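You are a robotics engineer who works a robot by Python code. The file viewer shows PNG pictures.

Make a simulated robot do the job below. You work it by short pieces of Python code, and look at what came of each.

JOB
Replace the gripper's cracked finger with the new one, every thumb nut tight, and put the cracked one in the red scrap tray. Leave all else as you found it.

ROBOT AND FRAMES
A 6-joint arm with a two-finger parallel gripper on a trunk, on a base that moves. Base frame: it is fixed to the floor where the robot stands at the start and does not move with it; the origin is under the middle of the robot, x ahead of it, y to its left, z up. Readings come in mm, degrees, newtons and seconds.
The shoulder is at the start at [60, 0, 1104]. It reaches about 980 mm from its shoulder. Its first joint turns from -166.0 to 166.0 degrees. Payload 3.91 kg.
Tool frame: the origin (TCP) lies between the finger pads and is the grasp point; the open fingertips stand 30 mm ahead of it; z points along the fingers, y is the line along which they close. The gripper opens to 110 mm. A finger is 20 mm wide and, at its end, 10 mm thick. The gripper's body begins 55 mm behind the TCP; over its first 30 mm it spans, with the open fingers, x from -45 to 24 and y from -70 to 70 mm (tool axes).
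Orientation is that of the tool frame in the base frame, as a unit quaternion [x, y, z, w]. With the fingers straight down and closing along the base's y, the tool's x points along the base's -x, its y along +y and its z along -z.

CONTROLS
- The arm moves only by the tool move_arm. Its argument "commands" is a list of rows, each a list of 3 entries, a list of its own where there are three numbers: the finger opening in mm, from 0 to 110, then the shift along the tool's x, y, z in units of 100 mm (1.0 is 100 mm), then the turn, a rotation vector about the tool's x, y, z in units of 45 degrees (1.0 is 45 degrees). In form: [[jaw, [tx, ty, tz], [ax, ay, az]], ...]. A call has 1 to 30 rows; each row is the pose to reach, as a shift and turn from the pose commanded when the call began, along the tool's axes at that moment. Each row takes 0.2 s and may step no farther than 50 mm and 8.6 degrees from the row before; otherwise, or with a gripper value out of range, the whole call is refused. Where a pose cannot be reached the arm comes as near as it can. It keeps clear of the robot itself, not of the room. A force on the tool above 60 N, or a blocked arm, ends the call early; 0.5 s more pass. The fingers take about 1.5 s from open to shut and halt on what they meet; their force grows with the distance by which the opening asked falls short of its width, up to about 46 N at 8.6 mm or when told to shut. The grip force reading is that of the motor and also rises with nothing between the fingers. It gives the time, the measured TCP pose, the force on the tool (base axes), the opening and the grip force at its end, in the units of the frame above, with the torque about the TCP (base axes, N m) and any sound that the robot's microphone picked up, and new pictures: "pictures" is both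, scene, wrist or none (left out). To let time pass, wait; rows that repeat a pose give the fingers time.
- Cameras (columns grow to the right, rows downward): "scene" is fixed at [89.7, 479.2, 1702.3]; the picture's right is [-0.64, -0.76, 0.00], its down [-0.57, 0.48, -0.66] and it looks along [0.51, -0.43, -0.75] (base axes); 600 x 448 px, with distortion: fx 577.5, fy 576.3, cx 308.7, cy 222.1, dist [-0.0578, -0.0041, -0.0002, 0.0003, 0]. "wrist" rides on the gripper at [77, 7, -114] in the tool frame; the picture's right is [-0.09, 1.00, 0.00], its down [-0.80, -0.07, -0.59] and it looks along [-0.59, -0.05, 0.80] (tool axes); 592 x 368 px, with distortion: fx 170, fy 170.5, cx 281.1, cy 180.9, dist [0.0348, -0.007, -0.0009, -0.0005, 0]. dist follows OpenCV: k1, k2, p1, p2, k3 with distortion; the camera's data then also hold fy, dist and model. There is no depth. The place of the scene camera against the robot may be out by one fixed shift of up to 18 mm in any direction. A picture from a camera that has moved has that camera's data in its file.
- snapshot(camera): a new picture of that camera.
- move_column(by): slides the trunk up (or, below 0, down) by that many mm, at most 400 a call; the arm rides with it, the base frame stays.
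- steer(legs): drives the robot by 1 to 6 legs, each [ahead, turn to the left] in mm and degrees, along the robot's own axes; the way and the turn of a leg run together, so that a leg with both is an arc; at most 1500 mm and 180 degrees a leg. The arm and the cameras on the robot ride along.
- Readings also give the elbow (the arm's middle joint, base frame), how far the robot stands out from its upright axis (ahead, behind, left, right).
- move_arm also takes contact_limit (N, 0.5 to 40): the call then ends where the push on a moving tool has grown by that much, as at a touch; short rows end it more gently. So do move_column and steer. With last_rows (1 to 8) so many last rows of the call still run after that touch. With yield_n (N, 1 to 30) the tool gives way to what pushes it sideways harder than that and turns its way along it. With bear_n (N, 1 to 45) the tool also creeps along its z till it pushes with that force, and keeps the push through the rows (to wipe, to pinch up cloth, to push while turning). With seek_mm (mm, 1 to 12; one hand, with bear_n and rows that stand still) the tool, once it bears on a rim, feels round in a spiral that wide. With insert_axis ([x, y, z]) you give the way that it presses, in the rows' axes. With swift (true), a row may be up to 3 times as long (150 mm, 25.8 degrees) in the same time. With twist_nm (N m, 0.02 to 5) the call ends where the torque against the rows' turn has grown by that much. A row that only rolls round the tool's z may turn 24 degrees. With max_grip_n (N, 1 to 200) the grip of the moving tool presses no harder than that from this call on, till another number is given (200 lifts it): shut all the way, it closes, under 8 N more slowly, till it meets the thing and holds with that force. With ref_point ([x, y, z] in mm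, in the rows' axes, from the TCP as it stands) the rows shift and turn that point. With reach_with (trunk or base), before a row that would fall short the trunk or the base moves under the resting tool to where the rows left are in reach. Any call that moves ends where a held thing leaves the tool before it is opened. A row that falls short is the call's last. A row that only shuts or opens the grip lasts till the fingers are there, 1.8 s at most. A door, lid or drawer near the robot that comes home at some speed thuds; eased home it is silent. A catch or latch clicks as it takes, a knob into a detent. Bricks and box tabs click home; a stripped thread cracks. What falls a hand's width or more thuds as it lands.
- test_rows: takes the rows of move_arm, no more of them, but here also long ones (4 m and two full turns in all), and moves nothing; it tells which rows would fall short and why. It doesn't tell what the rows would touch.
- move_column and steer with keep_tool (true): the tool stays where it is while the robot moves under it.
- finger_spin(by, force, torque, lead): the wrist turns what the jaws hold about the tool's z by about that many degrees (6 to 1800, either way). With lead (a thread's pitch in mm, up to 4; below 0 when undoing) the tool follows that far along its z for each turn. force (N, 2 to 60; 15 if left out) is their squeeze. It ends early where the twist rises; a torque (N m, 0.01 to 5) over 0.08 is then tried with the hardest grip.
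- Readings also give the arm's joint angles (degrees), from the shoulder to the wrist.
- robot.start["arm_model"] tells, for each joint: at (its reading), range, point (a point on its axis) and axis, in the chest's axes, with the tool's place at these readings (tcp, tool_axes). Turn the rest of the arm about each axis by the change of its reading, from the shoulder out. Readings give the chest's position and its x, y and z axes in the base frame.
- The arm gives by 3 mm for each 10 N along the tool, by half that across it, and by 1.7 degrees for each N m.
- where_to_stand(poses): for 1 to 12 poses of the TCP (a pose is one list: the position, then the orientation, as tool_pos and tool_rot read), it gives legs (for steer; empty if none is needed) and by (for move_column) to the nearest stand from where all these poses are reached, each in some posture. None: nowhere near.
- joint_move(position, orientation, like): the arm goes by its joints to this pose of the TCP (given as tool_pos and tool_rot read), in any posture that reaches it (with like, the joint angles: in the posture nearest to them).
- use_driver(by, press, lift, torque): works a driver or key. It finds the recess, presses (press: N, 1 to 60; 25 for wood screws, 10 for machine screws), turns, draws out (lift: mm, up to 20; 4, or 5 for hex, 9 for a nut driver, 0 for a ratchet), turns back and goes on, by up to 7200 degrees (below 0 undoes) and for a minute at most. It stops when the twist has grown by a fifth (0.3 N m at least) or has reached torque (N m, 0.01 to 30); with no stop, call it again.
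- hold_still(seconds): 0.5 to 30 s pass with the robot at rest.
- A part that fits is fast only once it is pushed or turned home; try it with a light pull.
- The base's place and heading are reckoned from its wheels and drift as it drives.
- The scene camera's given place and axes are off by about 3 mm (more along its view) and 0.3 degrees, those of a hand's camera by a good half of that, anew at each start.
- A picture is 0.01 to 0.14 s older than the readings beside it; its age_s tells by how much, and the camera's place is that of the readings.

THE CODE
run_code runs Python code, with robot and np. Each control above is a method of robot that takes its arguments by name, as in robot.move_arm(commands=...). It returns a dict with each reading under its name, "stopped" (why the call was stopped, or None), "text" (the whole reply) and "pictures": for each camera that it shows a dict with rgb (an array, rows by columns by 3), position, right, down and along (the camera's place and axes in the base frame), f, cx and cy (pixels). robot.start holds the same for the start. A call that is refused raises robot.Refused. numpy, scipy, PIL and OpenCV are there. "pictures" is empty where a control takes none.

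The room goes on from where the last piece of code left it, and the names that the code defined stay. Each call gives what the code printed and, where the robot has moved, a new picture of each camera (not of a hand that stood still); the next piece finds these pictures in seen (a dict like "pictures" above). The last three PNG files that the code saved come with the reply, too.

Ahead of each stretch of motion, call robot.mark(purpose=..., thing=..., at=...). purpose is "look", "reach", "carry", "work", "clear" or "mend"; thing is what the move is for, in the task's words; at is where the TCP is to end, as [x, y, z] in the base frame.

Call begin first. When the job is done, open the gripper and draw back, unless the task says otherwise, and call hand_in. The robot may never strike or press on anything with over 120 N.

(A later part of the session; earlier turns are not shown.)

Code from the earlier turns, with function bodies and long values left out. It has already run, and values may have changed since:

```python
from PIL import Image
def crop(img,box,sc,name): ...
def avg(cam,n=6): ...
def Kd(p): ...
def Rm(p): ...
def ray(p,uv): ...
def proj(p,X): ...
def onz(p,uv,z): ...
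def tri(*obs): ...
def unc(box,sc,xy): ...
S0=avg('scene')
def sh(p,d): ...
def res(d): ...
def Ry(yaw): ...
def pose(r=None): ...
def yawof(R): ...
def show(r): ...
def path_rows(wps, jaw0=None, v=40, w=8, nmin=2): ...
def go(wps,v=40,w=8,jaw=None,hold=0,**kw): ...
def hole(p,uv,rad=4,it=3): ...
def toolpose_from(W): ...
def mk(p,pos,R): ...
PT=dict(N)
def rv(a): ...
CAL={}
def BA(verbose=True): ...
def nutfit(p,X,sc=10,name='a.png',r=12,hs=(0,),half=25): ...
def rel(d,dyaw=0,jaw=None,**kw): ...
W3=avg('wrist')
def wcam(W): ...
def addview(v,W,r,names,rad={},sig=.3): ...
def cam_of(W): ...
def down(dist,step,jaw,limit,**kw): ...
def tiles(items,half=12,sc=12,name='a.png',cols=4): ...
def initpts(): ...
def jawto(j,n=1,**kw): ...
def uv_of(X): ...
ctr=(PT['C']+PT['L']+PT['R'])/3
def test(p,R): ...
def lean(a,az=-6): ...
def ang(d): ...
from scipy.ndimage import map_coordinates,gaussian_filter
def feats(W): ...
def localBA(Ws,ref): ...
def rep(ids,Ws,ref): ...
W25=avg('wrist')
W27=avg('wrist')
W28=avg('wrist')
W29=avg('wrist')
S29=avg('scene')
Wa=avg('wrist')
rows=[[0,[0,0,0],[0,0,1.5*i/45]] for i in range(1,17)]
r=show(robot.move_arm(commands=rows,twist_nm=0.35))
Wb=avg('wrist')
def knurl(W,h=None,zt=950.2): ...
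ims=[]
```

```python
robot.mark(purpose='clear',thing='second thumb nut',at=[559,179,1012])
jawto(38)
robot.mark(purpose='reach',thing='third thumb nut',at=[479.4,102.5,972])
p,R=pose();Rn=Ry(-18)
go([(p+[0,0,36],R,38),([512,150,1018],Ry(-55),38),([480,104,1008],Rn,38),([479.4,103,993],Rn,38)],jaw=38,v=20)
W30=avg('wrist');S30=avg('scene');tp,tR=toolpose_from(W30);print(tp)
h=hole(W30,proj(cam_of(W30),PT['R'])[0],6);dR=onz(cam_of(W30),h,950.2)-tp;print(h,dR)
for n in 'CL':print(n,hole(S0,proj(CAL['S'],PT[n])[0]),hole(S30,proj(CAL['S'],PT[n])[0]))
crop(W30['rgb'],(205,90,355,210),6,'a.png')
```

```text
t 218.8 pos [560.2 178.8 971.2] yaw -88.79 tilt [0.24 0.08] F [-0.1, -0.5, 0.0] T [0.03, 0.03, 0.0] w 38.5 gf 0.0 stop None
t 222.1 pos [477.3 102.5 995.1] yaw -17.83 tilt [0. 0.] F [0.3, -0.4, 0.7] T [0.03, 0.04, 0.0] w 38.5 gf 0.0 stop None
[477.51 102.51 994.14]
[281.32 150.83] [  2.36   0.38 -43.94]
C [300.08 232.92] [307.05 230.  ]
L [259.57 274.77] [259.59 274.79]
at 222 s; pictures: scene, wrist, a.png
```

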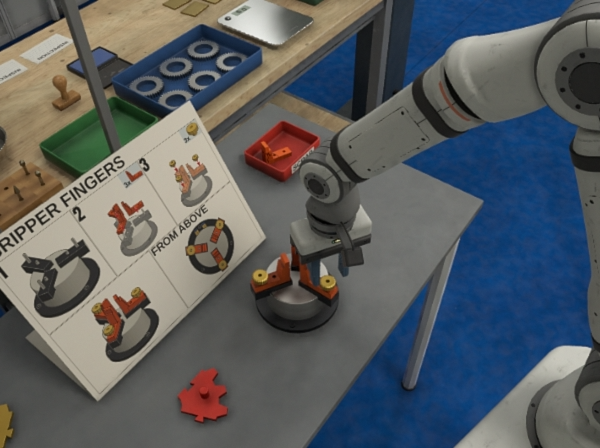

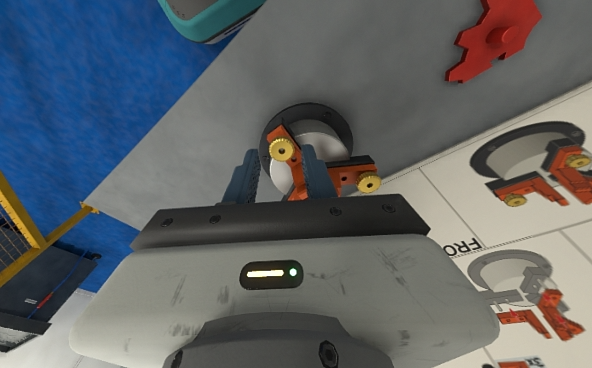

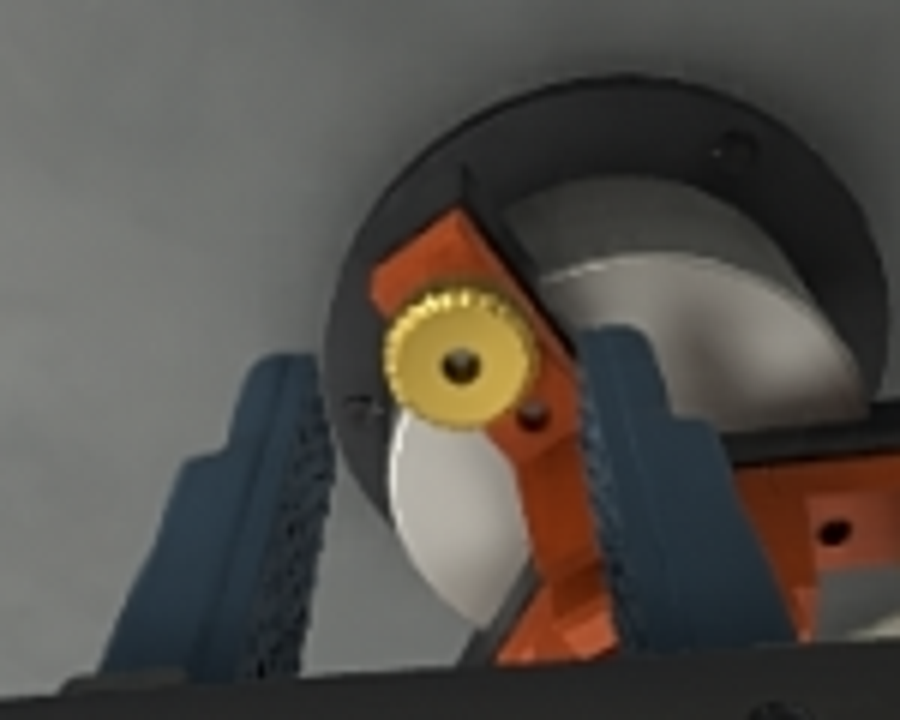

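```python
p,R=pose()
go([(p+[2.3,.3,-9],R,38),(p+[2.3,.3,-22.5],R,38)],jaw=38,v=8)
W31=avg('wrist');h=hole(W31,(280,160),6);print(h,toolpose_from(W31)[0])
assert np.linalg.norm(h-(280,160.2))<2.4
robot.mark(purpose='work',thing='third thumb nut',at=[479.6,102.8,972])
jawto(0,max_grip_n=200)
Wc_=avg('wrist')
rows=[[0,[0,0,0],[0,0,1.5*i/45]] for i in range(1,21)]
r=show(robot.move_arm(commands=rows,twist_nm=0.38));print(r['text'])
Wd_=avg('wrist')
crop(Wc_['rgb'],(250,130,310,190),12,'a.png');crop(Wd_['rgb'],(250,130,310,190),12,'b.png')
```

```text
t 223.5 pos [481.2 102.2 973. ] yaw -18.06 tilt [ 0.11 -0.02] F [-0.4, 0.7, 0.4] T [0.01, -0.01, 0.01] w 38.5 gf 0.1 stop None
[278.9  158.67] [479.89 102.83 973.67]
t 224.2 pos [481.2 102.5 972.3] yaw -18.06 tilt [0. 0.] F [-0.9, -2.6, 0.1] T [-0.03, 0.03, 0.05] w 24.7 gf 45.5 stop None
t 230.1 pos [478.7 101.8 971.7] yaw -47.28 tilt [-0.08 -0.47] F [-2.3, -6.3, -0.1] T [0.0, -0.02, 0.21] w 23.9 gf 46.4 stop None
time_s: 230.1
tool_pos: [478.7, 101.8, 971.7]
tool_rot: [0.401, 0.916, -0.004, 0.001]
contact_force: [-2.3, -6.3, -0.1]
torque: [0.0, -0.02, 0.21]
gripper_width: 23.9
finger_force: 46.4
joint angles: [-13.9, 22.9, 0.0, 121.9, -0.6, 35.5, 61.7]
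elbow: [245.7, 44.5, 1457.9]
joints allow a turn about the tool's z of: [110.0, -230.0]
trunk travel left (down, up): [-529.0, 81.0]
robot x, y, heading: [1.2, 1.4, -0.1]
stands out: [539.0, 260.0, 263.0, 263.0]
chest position: [-0.1, -0.1, 1103.9]
chest axes: [[1.0, 0.0, 0.0002], [0.0, 1.0, 0.0005], [-0.0002, -0.0005, 1.0]]
at 230 s; pictures: scene, wrist, a.png, b.png
```

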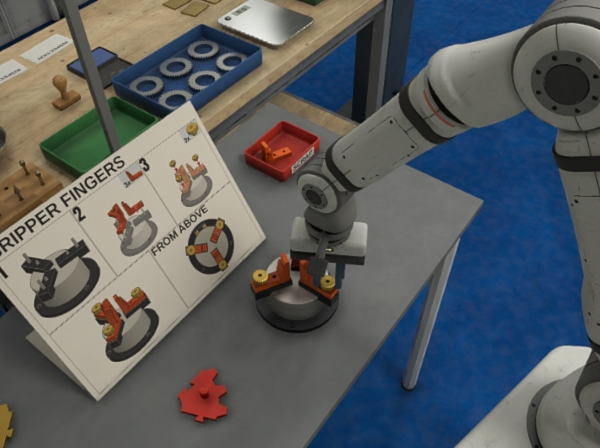

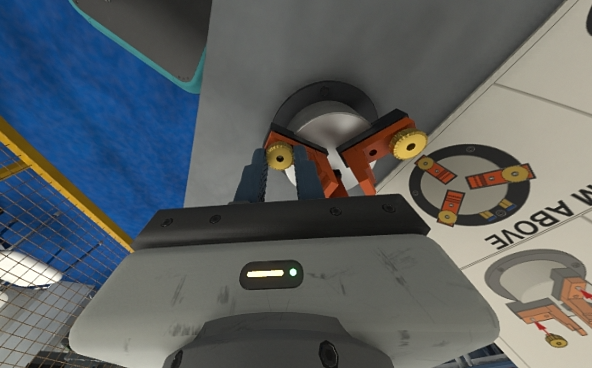

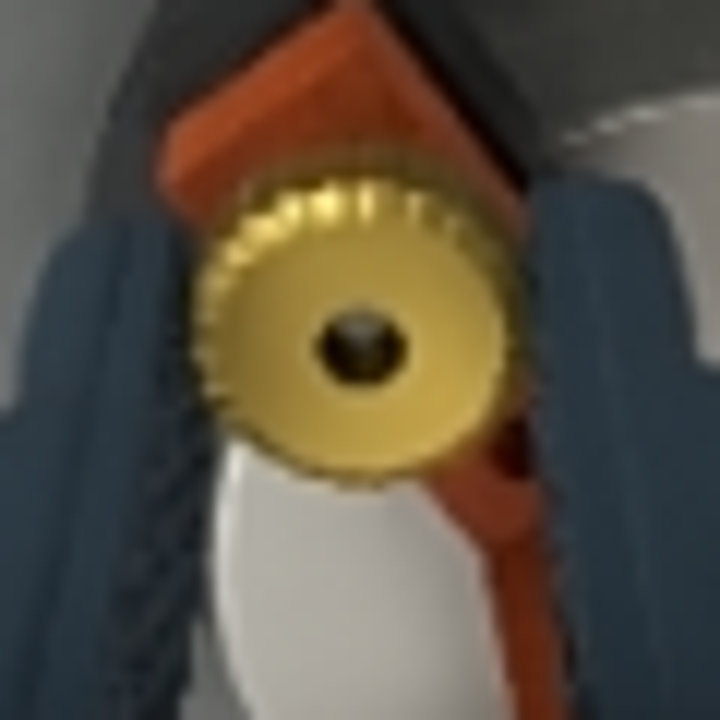

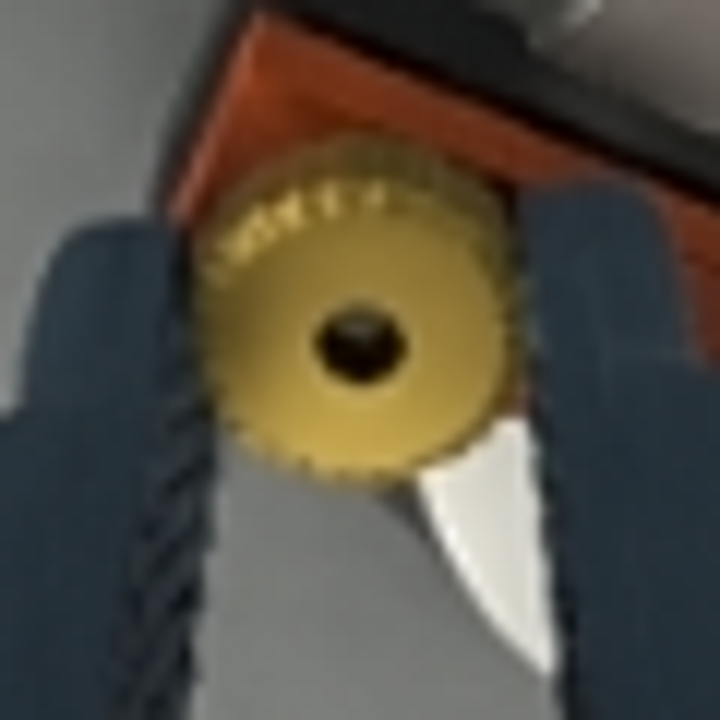

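```python
p,R=pose();d=R.inv().apply([-.3,-.8,0])/100
rows=[[0,[float(x) for x in d*min(1,i/2)],[0,0,1.5*i/45]] for i in range(1,25)]
r=show(robot.move_arm(commands=rows,twist_nm=0.16));print(r['text'])
We_=avg('wrist')
crop(We_['rgb'],(250,130,310,190),12,'b.png')
```

```text
t 233.5 pos [480.4 103.2 972.5] yaw -58.41 tilt [ 0.03 -0.41] F [-1.2, -0.1, 0.1] T [0.12, -0.22, 0.03] w 24.0 gf 46.1 stop stopped in row 8: the torque grew by the amount asked; the commanded pose is now the measured one
time_s: 233.5
tool_pos: [480.4, 103.2, 972.5]
tool_rot: [0.488, 0.873, -0.003, 0.002]
contact_force: [-1.2, -0.1, 0.1]
torque: [0.12, -0.22, 0.03]
gripper_width: 24.0
finger_force: 46.1
joint angles: [-13.9, 22.7, 0.0, 122.3, -0.8, 35.1, 72.8]
elbow: [244.8, 43.5, 1459.0]
joints allow a turn about the tool's z of: [100.0, -240.0]
trunk travel left (down, up): [-529.0, 81.0]
robot x, y, heading: [1.2, 1.4, -0.1]
stands out: [540.0, 260.0, 263.0, 263.0]
chest position: [0.2, 0.4, 1103.9]
chest axes: [[1.0, 0.0, -0.0001], [0.0, 1.0, 0.0], [0.0001, 0.0, 1.0]]
stopped in row 8: the torque grew by the amount asked; the commanded pose is now the measured one
at 233 s; pictures: scene, wrist, b.png
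```

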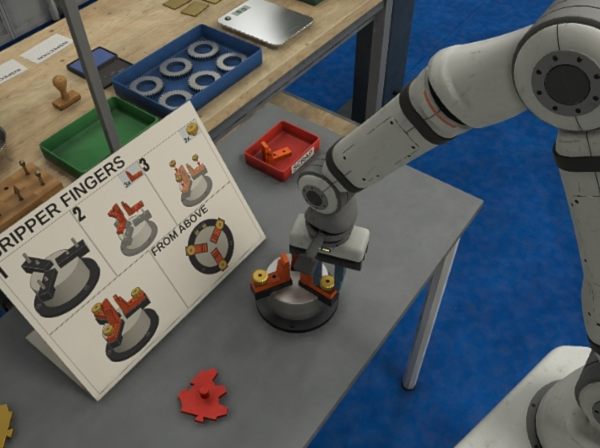

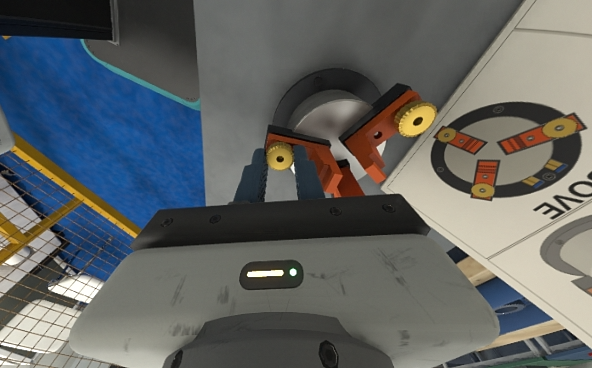

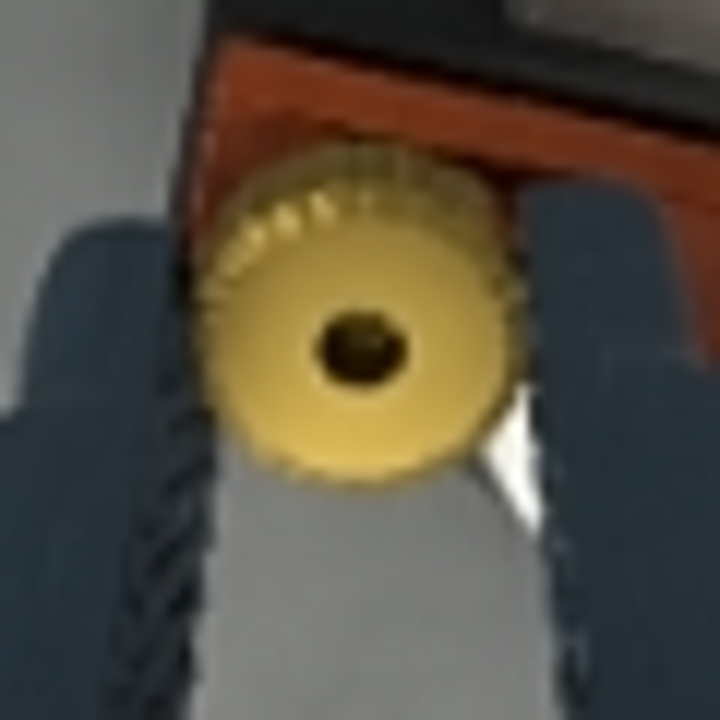

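```python
robot.mark(purpose='clear',thing='third thumb nut',at=[430,-80,1110])
jawto(34)
p,R=pose()
go([(p+[0,0,45],R,34),([470,70,1065],Ry(-48),45),([430,-80,1110],Ry(-15),110)],v=28,hold=1)
S32=avg('scene');W32=avg('wrist')
for n in 'CLR':print(n,hole(S0,proj(CAL['S'],PT[n])[0]),hole(S32,proj(CAL['S'],PT[n])[0]))
Image.fromarray(np.hstack([S0['rgb'][110:345,225:355],S32['rgb'][110:345,225:355]])).resize((260*5,235*5),Image.BICUBIC).save('a.png')
c=proj(cam_of(W32),ctr)[0].astype(int);crop(W32['rgb'],(c[0]-80,c[1]-70,c[0]+60,c[1]+50),7,'b.png')
d=np.abs(S32['rgb'].astype(float)-S0['rgb'].astype(float)).max(2)
Image.fromarray(np.clip(d*4,0,255).astype(np.uint8)).resize((1200,896)).save('c.png')
```

```text
t 234.2 pos [480.5 103.3 972.2] yaw -58.31 tilt [ 0.03 -0.41] F [0.2, 0.0, 0.4] T [0.01, -0.02, 0.0] w 34.2 gf 0.0 stop None
t 237.0 pos [ 430.9  -80.9 1110. ] yaw -14.82 tilt [0.16 0.33] F [-0.4, -0.7, -0.1] T [0.01, -0.04, 0.01] w 109.9 gf 0.1 stop None
C [300.08 232.92] [300.09 232.95]
L [259.57 274.77] [259.58 274.78]
R [327.23 280.67] [327.24 280.7 ]
at 237 s; pictures: scene, wrist, a.png, b.png, c.png
```

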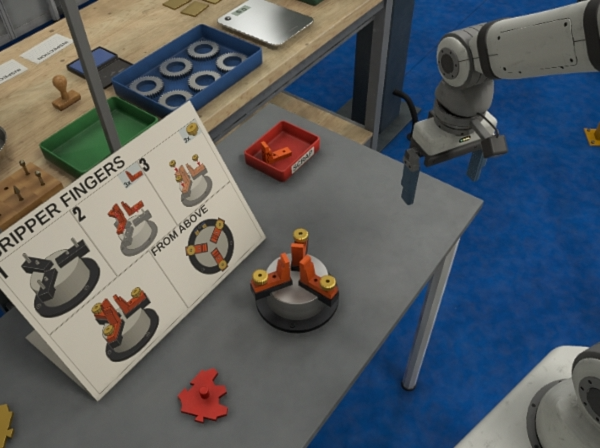

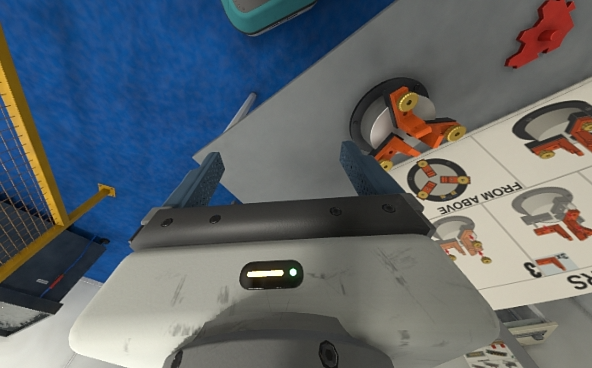

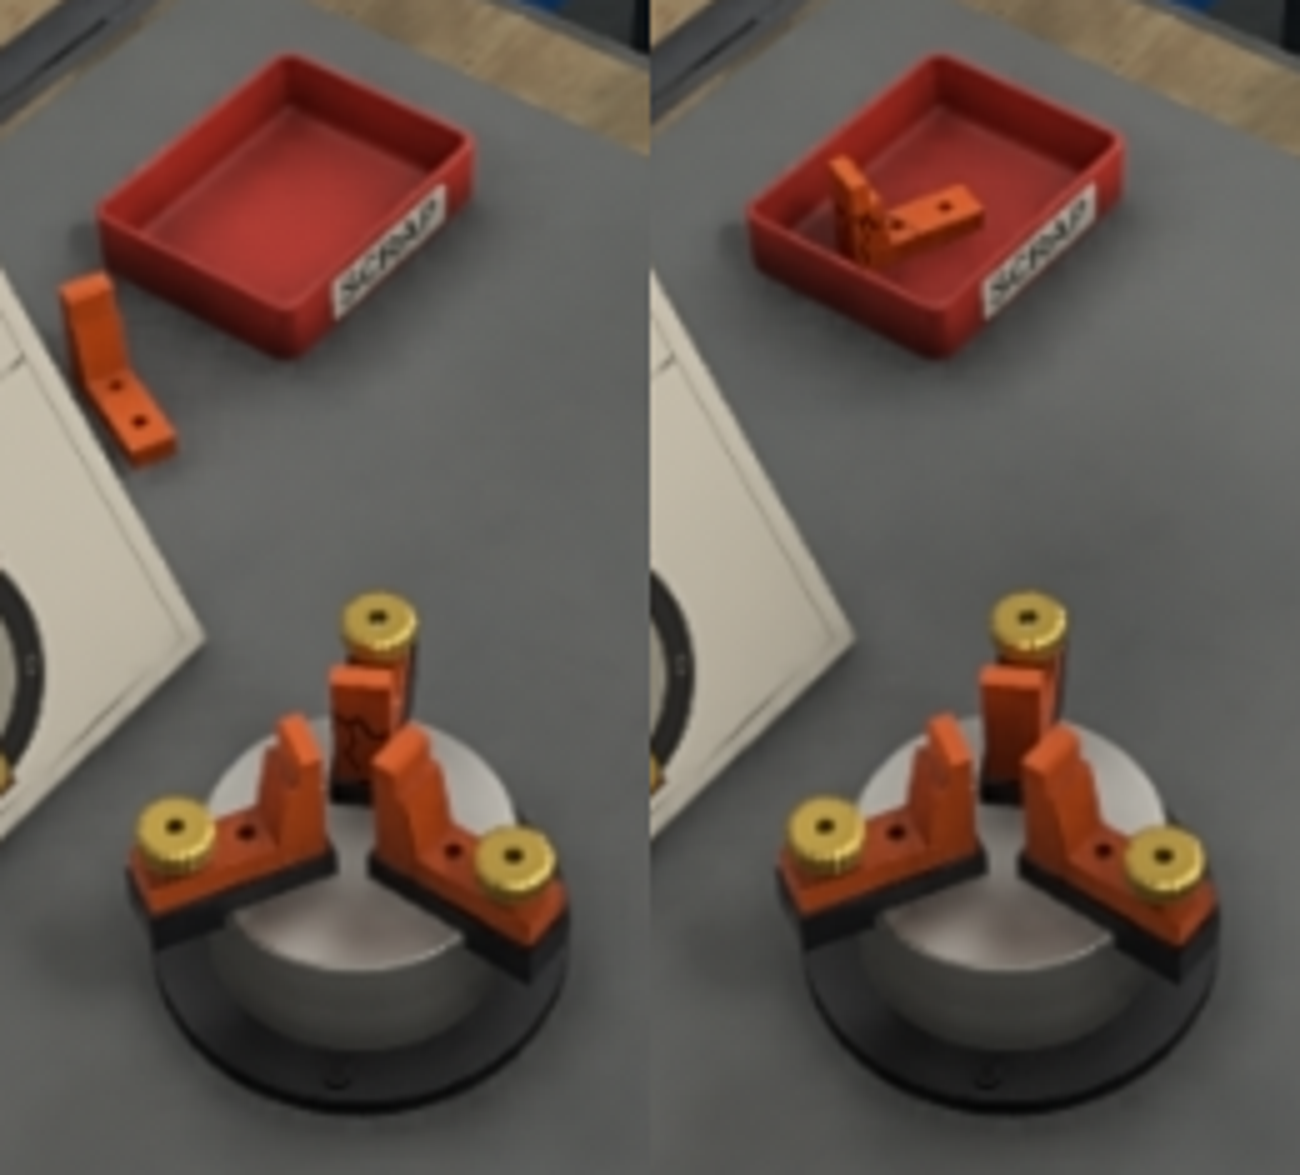

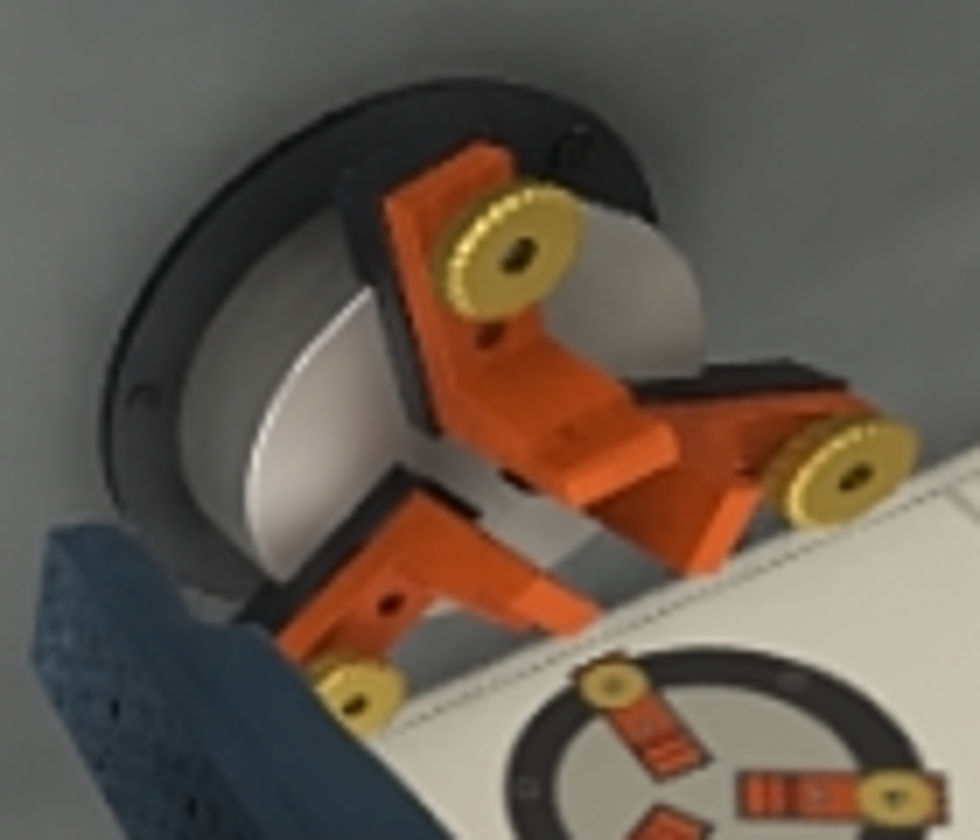

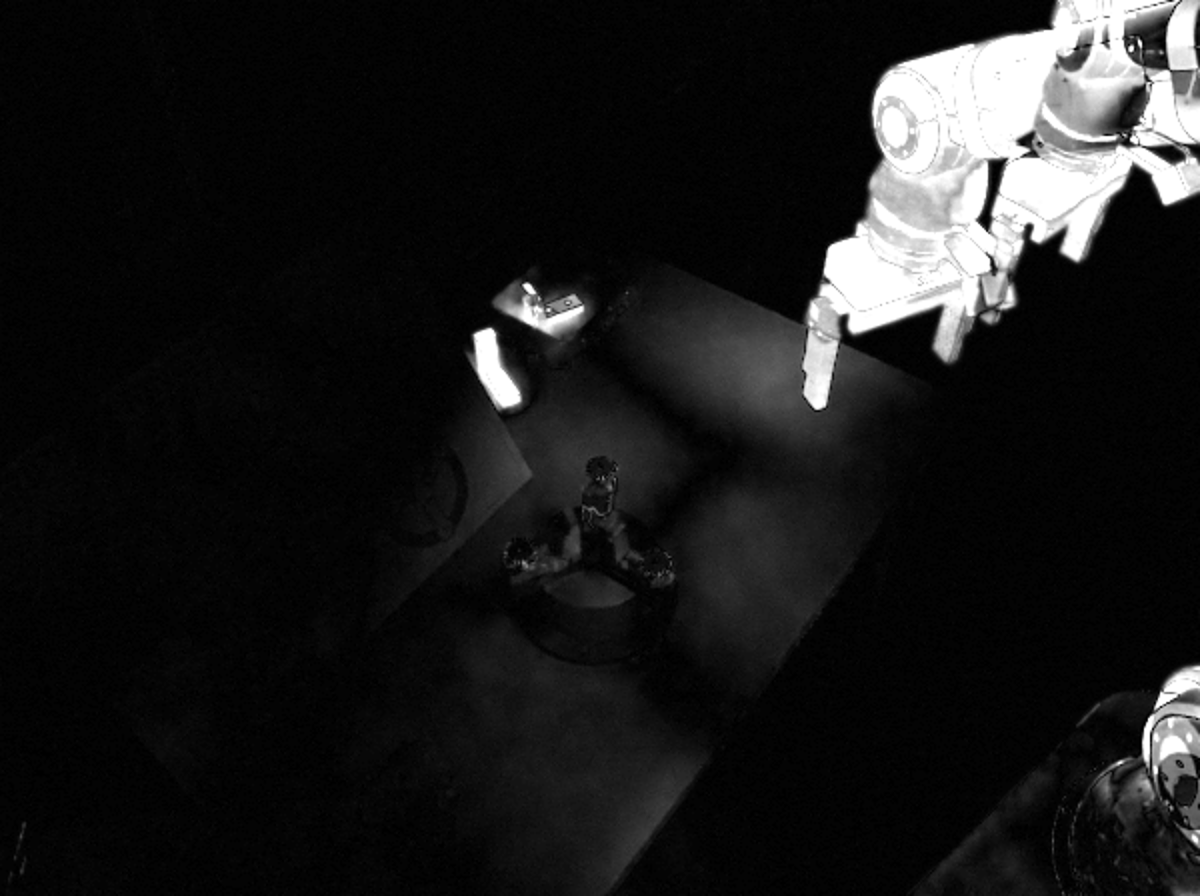

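Request:
hand_in()

```text
Handed in.
```

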